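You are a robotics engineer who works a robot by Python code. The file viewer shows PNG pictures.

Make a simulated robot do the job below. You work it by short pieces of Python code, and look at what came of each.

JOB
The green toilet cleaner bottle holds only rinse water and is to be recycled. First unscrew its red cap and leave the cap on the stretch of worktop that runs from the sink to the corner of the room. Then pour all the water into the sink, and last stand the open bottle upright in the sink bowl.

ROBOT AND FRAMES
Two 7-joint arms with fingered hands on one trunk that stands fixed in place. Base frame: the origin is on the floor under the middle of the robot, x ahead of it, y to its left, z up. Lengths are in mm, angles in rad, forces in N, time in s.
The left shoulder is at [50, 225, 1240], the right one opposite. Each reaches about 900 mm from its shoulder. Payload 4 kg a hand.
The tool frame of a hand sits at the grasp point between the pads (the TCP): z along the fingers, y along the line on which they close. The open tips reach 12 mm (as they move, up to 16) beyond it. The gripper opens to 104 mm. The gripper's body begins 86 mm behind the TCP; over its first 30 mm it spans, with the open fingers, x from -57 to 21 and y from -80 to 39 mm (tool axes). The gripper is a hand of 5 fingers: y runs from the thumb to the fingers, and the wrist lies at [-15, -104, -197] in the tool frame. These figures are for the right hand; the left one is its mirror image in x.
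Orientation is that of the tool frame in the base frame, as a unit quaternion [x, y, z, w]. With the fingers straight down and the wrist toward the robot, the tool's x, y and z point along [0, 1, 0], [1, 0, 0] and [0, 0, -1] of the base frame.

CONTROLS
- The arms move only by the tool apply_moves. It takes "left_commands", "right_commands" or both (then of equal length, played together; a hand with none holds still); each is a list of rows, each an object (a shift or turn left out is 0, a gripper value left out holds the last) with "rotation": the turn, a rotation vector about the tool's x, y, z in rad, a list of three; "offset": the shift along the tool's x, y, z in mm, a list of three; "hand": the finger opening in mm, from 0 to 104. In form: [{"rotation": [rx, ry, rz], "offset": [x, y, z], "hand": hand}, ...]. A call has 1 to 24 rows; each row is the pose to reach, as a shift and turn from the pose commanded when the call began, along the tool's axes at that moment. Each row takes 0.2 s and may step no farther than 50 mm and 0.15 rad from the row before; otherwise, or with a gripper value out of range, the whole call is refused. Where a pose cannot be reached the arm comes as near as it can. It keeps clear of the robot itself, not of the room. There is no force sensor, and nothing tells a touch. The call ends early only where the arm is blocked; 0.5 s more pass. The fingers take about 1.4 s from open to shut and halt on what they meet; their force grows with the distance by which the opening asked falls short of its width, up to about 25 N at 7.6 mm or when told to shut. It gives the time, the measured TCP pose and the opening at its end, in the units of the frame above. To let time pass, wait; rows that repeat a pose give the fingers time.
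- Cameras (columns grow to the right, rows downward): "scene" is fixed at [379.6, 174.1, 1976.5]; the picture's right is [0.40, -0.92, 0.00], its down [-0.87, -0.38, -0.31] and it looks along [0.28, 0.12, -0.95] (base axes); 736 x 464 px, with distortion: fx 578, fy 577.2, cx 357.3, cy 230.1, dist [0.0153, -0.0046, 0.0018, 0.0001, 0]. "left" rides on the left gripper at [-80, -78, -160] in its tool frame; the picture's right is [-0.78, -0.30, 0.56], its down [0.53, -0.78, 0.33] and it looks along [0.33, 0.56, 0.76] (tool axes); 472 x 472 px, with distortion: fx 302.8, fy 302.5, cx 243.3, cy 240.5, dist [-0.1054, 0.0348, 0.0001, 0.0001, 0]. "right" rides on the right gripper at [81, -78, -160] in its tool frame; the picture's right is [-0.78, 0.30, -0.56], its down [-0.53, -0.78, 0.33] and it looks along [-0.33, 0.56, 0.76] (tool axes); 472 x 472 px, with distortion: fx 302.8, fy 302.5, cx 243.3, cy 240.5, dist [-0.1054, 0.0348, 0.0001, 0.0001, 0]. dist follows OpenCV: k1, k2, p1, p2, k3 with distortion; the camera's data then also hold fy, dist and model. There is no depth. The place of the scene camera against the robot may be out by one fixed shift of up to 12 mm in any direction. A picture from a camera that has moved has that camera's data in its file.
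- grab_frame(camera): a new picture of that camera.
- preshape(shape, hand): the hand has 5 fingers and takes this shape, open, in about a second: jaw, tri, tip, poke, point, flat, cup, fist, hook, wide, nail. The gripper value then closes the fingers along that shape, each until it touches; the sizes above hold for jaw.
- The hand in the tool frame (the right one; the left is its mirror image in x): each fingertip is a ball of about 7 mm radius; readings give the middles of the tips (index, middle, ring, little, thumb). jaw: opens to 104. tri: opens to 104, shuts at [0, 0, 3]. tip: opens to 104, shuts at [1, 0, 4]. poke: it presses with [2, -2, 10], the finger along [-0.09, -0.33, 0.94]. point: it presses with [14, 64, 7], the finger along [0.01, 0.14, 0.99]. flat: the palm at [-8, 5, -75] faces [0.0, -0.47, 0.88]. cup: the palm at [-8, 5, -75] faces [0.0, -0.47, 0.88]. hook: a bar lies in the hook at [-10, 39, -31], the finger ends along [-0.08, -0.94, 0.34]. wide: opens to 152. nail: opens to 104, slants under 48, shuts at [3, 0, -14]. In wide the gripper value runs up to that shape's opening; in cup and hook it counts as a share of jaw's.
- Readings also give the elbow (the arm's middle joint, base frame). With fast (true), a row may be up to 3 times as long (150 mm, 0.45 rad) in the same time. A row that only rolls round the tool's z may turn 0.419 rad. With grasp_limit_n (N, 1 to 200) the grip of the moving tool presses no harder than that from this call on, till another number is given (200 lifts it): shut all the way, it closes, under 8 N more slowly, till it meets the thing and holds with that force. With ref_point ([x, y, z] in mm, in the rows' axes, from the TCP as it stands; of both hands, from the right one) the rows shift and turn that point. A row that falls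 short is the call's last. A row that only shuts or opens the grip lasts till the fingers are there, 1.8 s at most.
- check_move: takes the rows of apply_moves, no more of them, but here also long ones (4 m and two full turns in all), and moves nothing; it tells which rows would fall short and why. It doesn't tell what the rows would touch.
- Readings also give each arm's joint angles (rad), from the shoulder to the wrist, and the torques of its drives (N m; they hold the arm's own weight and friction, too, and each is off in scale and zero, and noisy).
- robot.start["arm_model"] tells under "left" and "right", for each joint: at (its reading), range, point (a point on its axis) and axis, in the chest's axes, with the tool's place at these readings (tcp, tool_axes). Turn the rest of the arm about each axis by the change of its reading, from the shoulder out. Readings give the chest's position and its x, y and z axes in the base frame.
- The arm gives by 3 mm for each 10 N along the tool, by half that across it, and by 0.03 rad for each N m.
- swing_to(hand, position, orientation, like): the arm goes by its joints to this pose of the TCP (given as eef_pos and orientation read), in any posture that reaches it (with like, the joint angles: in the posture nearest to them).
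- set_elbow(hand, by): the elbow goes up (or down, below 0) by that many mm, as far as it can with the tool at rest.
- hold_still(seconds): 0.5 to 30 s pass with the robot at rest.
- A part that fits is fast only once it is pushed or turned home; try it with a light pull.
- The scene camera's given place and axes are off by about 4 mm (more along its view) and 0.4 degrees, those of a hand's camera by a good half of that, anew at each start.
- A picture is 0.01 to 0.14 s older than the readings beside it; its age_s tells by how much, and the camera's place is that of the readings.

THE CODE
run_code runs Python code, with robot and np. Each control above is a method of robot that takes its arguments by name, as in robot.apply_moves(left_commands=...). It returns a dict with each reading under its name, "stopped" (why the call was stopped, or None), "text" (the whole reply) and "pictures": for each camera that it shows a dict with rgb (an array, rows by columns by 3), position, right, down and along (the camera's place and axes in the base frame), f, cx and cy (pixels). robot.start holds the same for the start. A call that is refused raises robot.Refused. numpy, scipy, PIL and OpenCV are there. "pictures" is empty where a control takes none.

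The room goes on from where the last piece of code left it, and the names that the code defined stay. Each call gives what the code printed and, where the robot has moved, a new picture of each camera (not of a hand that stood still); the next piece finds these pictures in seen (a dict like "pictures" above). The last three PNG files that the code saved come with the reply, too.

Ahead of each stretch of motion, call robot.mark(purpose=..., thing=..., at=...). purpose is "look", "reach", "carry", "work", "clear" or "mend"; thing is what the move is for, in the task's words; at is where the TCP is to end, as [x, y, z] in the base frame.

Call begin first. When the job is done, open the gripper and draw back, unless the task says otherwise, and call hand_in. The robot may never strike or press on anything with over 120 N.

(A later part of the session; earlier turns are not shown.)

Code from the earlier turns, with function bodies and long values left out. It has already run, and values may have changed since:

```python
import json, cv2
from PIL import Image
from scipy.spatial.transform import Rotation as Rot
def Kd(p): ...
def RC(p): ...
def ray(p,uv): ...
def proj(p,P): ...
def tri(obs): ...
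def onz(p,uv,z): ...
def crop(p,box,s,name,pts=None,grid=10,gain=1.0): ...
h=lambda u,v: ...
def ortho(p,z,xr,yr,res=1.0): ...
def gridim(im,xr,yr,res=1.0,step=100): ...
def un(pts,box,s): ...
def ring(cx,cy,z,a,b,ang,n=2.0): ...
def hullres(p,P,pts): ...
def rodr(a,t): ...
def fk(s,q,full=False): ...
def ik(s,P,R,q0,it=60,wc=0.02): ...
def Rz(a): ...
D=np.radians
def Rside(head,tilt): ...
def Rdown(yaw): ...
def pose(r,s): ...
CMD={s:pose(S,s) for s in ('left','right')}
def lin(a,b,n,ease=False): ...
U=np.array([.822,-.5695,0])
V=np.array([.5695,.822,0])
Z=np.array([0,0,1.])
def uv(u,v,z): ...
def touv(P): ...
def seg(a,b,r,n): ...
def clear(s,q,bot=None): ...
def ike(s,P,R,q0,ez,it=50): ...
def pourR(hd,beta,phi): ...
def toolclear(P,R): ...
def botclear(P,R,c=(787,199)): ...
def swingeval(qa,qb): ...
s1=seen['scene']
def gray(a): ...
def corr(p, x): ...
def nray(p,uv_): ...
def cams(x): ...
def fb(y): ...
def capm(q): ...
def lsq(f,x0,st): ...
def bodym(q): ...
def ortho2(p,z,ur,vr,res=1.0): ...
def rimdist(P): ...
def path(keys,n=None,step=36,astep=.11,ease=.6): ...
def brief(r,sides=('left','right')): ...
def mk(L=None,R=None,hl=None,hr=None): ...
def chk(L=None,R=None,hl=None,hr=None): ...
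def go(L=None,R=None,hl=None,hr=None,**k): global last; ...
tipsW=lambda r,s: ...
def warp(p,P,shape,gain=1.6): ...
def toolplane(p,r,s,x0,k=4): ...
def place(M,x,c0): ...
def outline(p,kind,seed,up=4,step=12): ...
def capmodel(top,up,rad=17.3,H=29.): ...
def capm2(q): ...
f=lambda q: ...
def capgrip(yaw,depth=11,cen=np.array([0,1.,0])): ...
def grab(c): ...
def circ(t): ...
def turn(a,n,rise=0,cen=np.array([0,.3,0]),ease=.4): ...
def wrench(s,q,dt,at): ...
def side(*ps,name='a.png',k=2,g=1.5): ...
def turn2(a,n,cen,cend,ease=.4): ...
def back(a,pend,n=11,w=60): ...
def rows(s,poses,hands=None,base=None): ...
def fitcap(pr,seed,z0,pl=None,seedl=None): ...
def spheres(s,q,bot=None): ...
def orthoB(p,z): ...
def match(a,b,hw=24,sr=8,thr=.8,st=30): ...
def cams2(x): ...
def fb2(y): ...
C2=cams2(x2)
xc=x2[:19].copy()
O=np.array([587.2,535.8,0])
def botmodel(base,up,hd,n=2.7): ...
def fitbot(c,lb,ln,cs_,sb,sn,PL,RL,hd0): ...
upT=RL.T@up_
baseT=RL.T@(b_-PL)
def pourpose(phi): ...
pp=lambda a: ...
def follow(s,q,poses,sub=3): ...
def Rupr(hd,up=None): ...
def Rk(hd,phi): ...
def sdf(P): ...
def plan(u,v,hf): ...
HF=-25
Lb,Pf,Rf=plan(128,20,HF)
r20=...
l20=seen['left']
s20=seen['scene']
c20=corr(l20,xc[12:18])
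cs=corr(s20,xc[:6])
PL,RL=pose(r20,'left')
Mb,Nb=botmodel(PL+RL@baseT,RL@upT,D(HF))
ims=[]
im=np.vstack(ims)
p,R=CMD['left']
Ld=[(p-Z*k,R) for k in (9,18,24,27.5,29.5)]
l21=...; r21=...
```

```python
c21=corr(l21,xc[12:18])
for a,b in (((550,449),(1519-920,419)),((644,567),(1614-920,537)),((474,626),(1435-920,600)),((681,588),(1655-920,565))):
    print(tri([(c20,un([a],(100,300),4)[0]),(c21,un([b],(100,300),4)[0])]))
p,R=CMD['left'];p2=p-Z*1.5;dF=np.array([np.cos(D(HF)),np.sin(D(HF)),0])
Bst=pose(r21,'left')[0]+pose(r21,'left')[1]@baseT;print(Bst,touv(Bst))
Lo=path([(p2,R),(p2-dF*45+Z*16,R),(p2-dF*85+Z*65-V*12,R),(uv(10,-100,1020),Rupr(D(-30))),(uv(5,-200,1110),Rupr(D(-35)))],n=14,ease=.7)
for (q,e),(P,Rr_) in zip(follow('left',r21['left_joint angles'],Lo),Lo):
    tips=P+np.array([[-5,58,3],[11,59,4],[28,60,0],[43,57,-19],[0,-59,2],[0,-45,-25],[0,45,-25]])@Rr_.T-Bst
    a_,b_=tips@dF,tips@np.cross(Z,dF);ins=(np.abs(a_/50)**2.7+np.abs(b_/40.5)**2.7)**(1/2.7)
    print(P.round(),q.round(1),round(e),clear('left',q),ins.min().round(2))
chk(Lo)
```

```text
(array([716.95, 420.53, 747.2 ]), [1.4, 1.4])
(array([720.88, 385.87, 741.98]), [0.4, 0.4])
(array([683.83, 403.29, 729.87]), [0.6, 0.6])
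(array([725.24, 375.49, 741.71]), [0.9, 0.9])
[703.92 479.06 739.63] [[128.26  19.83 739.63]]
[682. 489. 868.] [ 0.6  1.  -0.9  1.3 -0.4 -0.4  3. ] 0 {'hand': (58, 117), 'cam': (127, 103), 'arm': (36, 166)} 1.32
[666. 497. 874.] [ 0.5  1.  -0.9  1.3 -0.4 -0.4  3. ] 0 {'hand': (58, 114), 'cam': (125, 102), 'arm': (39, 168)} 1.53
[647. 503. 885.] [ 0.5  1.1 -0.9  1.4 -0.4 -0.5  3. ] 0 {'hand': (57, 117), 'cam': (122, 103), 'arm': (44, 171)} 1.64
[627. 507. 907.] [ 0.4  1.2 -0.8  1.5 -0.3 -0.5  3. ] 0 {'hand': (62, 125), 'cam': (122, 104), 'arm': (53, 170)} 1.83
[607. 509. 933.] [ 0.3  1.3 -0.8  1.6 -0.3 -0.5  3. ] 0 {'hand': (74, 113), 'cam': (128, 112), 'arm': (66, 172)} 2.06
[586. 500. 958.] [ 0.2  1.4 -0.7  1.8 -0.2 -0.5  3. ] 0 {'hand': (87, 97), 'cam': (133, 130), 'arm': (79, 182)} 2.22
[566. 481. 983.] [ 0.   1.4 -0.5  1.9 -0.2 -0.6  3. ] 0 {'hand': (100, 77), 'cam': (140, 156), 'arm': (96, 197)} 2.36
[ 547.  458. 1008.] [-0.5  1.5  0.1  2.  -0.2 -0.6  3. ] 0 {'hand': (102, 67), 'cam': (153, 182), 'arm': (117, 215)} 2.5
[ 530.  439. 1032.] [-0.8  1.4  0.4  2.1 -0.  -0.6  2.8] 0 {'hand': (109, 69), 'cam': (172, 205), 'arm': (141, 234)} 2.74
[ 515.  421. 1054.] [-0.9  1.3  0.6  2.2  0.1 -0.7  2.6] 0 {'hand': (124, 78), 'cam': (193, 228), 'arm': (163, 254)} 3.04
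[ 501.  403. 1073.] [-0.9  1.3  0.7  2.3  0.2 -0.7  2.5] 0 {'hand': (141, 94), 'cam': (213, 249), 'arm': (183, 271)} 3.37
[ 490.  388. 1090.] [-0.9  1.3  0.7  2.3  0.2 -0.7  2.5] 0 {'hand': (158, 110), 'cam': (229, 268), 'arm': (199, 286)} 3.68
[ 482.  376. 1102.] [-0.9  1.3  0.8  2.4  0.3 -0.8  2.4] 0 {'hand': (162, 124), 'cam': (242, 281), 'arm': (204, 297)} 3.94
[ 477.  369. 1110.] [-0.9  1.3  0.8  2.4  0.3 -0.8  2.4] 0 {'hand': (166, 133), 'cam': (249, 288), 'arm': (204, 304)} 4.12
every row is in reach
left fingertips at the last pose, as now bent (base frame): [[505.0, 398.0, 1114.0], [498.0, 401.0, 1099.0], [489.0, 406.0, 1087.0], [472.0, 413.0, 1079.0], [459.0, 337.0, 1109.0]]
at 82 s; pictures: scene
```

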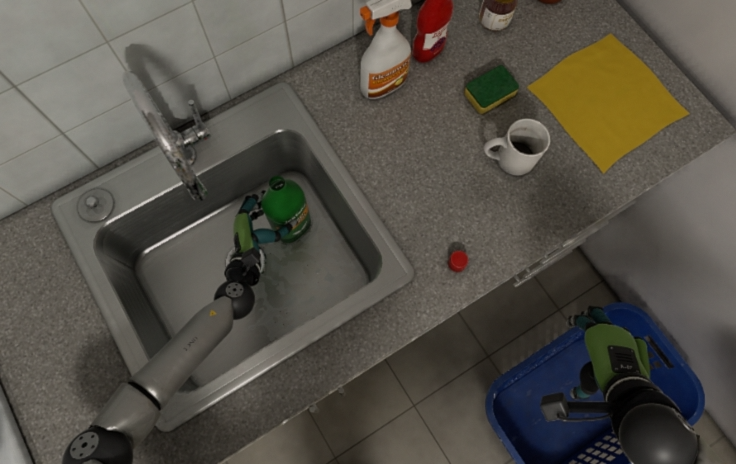

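```python
p2=p-Z*1.0
robot.mark(purpose='clear',thing='green toilet cleaner bottle',at=uv(5,-190,1100).round().tolist())
r=go([(p2,R)]*3,hl=[None,72,102]);r22=r
```

```text
t 83.9 stopped None
left [693.8, 484.1, 866.5] [0.188, 0.831, -0.105, 0.513] w 100.4 
  q [0.572, 0.942, -0.899, 1.23, -0.368, -0.422, 2.915] tq [11.85, 12.78, 7.83, 2.03, -0.45, -0.08, -0.15] elbow [176.8, 500.5, 1061.1] 
  tips [[-5.7, 56.5, 3.0], [11.0, 58.3, 3.7], [28.1, 59.4, 0.7], [43.2, 56.6, -18.6], [0.1, -58.9, 1.7]]
["left joints allow a turn about the tool's z of: [0.175, -2.094]"]
at 84 s; pictures: scene, left
```

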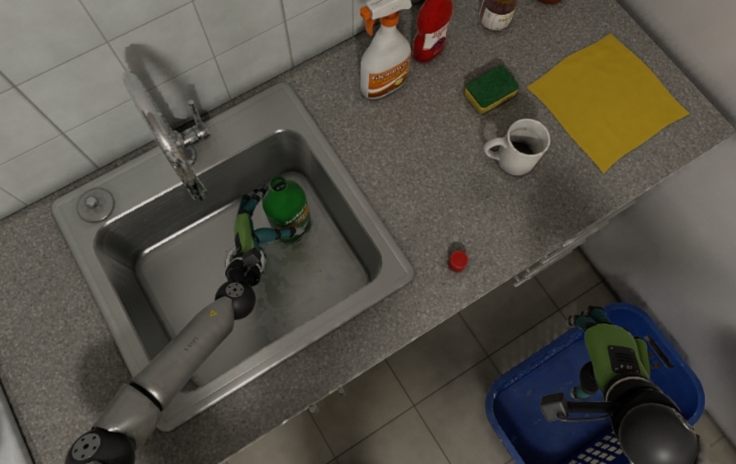

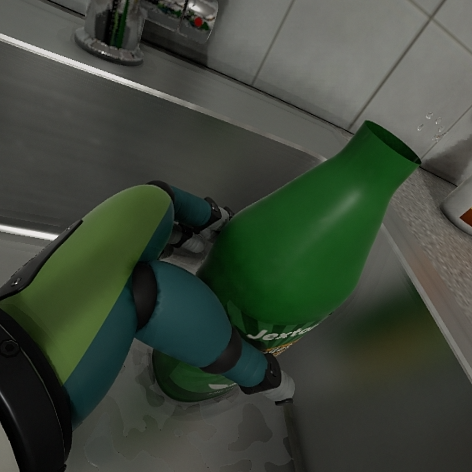

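```python
Lo=path([(p2,R),(p2-dF*45+Z*14,R),(p2-dF*85+Z*60-V*14,Rside(D(-26),D(30))),(uv(15,-100,1010),Rside(D(-31),D(36))),(uv(15,-190,1090),Rside(D(-36),D(40)))],n=14,ease=.7)
F=follow('left',r22['left_joint angles'],Lo);cl=[clear('left',q) for q,e in F]
w={k:(min(c[k][0] for c in cl),min(c[k][1] for c in cl)) for k in cl[0]};print(w,np.abs(np.diff([f[0] for f in F],axis=0)).max(),F[-1])
if min(min(v) for v in w.values())>30 and chk(Lo):
    robot.mark(purpose='clear',thing='green toilet cleaner bottle',at=Lo[-1][0].round().tolist())
    r=go(Lo,hl=[104]*14);r23=r
```

```text
{'hand': (56, 63), 'cam': (122, 102), 'arm': (34, 165)} 0.1243995440547554 (array([ 0.59,  1.72, -0.78,  2.36,  0.48, -0.84,  2.48]), np.float64(2.4116620165382783e-13))
every row is in reach
left fingertips at the last pose, as now bent (base frame): [[530.0, 414.0, 1093.0], [522.0, 421.0, 1079.0], [512.0, 430.0, 1068.0], [490.0, 441.0, 1069.0], [458.0, 323.0, 1089.0]]
t 87.1 stopped None
left [490.7, 372.0, 1090.3] [0.28, 0.861, -0.129, 0.404] w 97.7 
  q [0.386, 1.761, -0.613, 2.36, 0.445, -0.815, 2.557] tq [4.99, 14.28, 7.64, -0.37, -0.67, 0.19, -0.21] elbow [44.9, 569.8, 1297.0] 
  tips [[-5.7, 56.5, 3.0], [10.9, 59.5, 3.9], [28.1, 59.7, -0.3], [41.8, 54.1, -18.7], [-0.2, -59.9, 1.8]]
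["left joints allow a turn about the tool's z of: [0.873, -1.396]"]
at 87 s; pictures: scene, left
```

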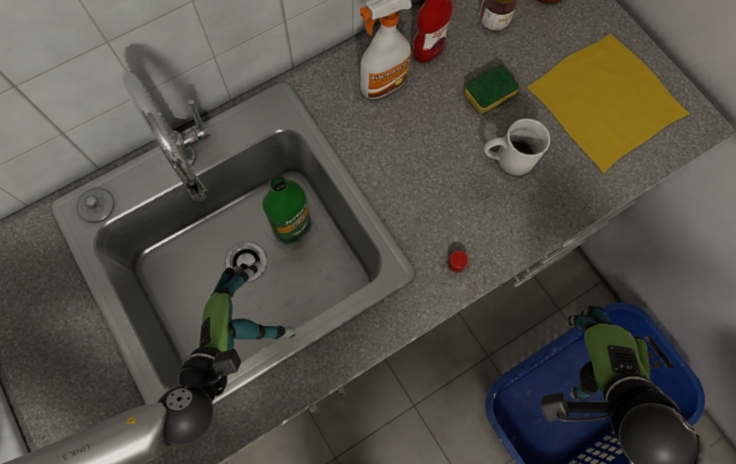

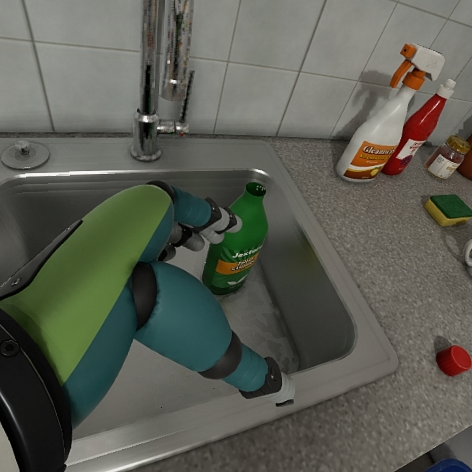

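```python
sf=grab('scene');lf=seen['left']
a=cv2.GaussianBlur(s1['rgb'].astype(np.float32),(0,0),1);b=cv2.GaussianBlur(sf['rgb'].astype(np.float32),(0,0),1);b*=np.median(a)/np.median(b)
Image.fromarray(cv2.resize(np.clip(np.abs(a-b)*5,0,255).astype(np.uint8),None,fx=2,fy=2)).save('a.png')
Mb,Nb=botmodel(np.array([Bst[0],Bst[1],740.]),Z,D(HF))
crop(lf,(170,160,310,310),6,'b.png',gain=1.8,pts=proj(corr(lf,xc[12:18]),np.r_[Mb,Nb]))
crop(sf,(40,70,520,440),3,'c.png',gain=1.5)
```

```text
at 89 s; pictures: a.png, b.png, c.png
```

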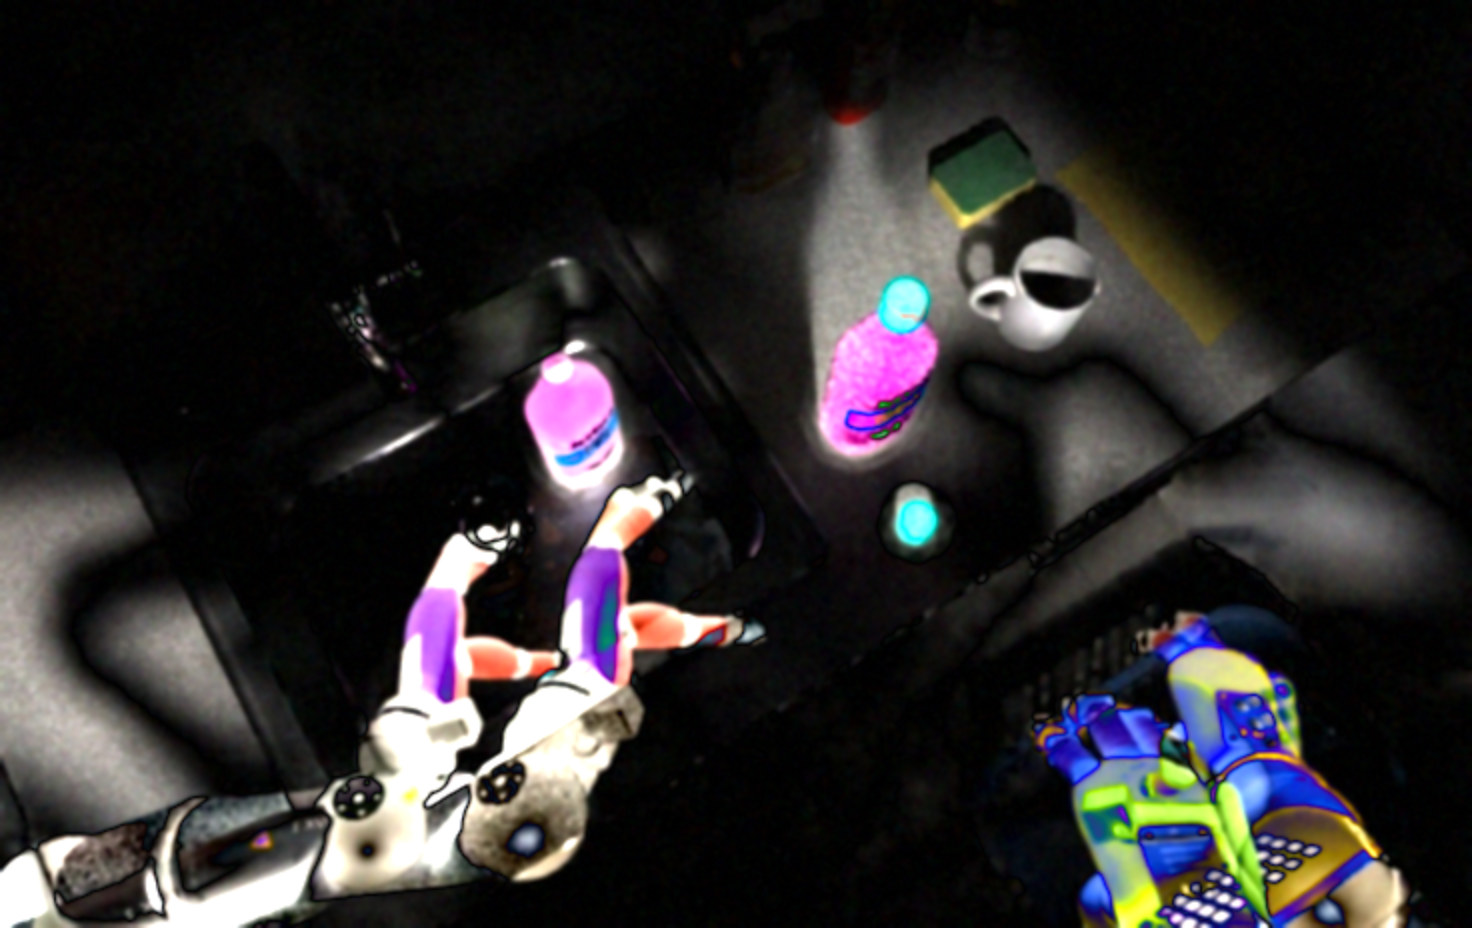

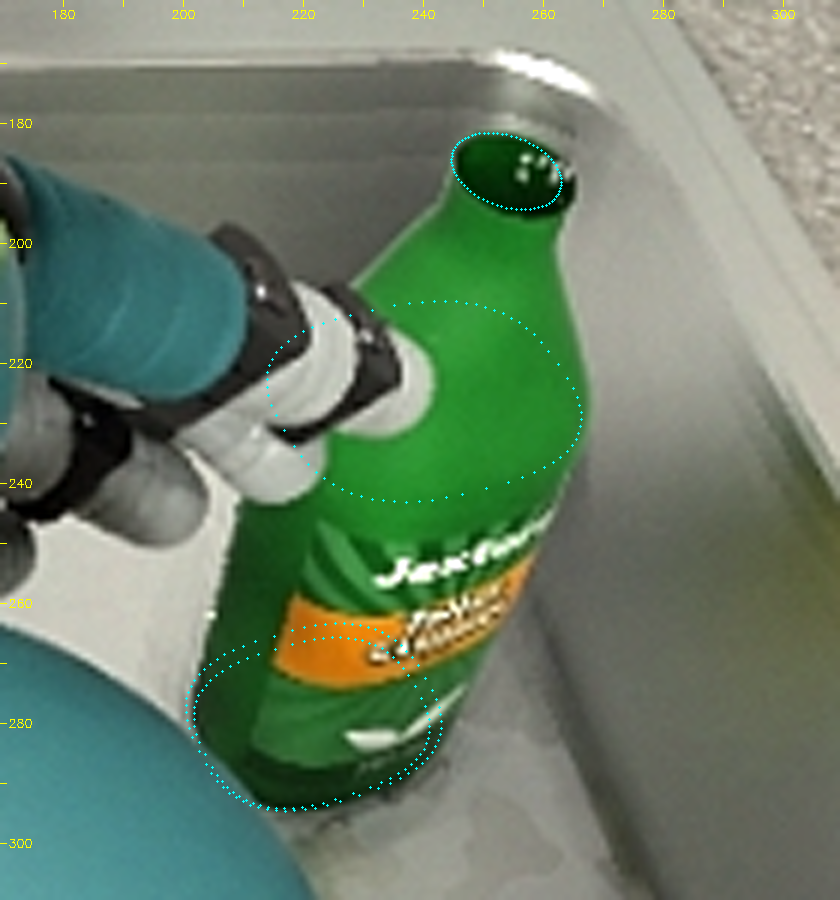

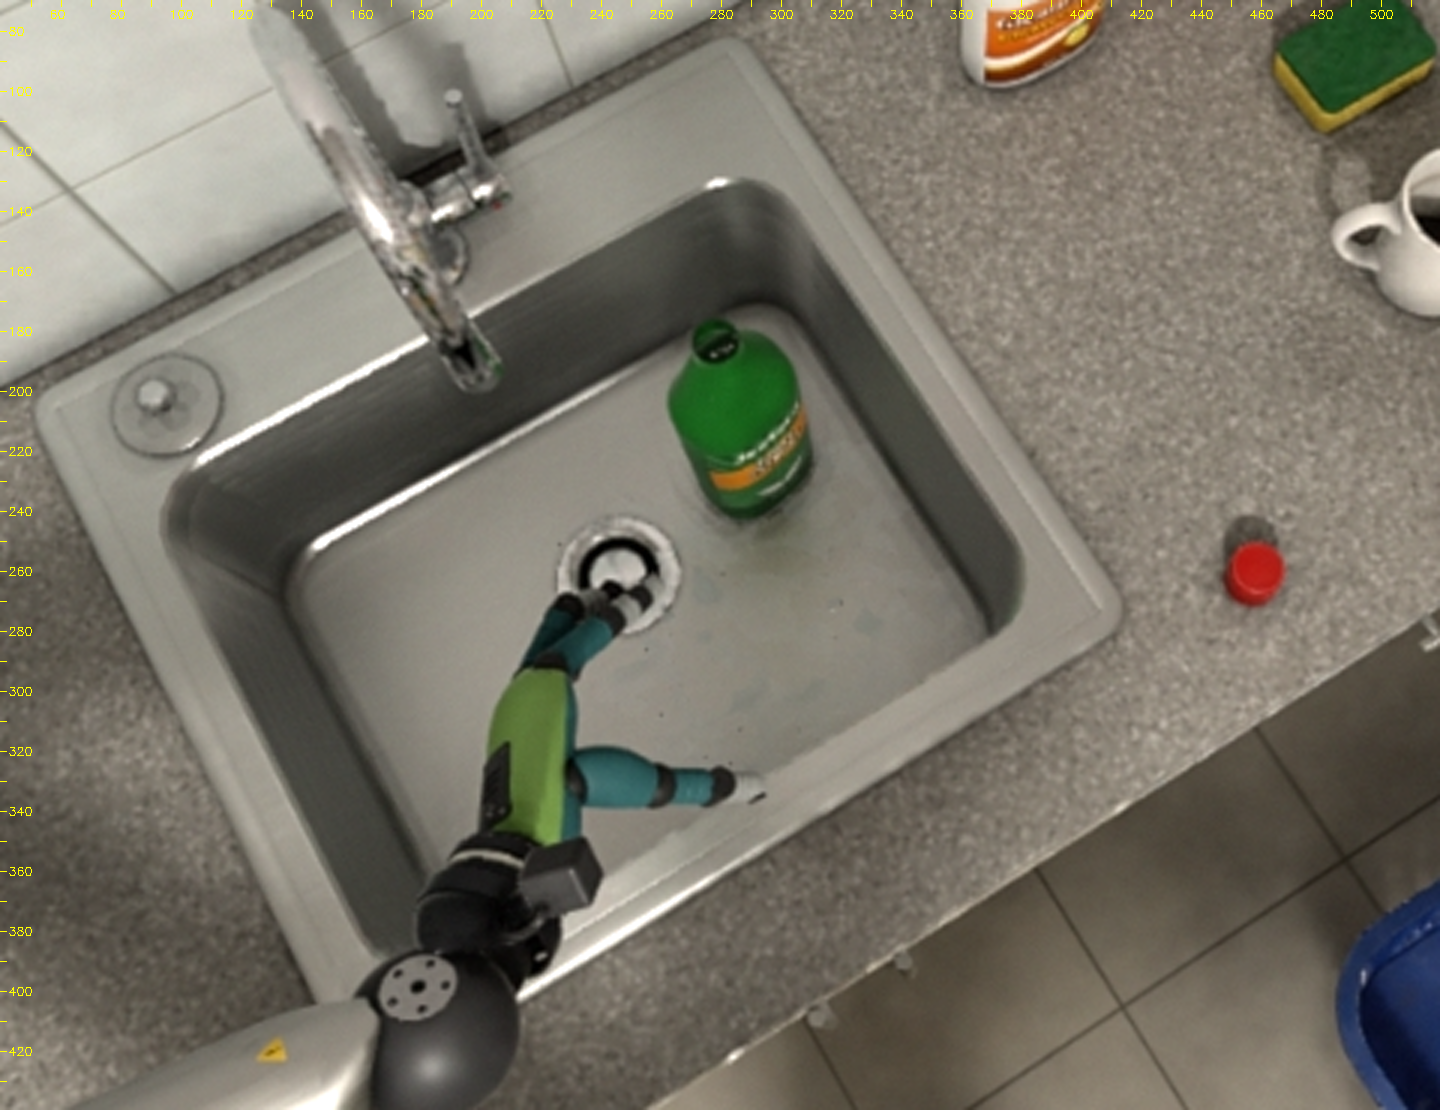

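Request:
hand_in()

```text
Handed in.
```

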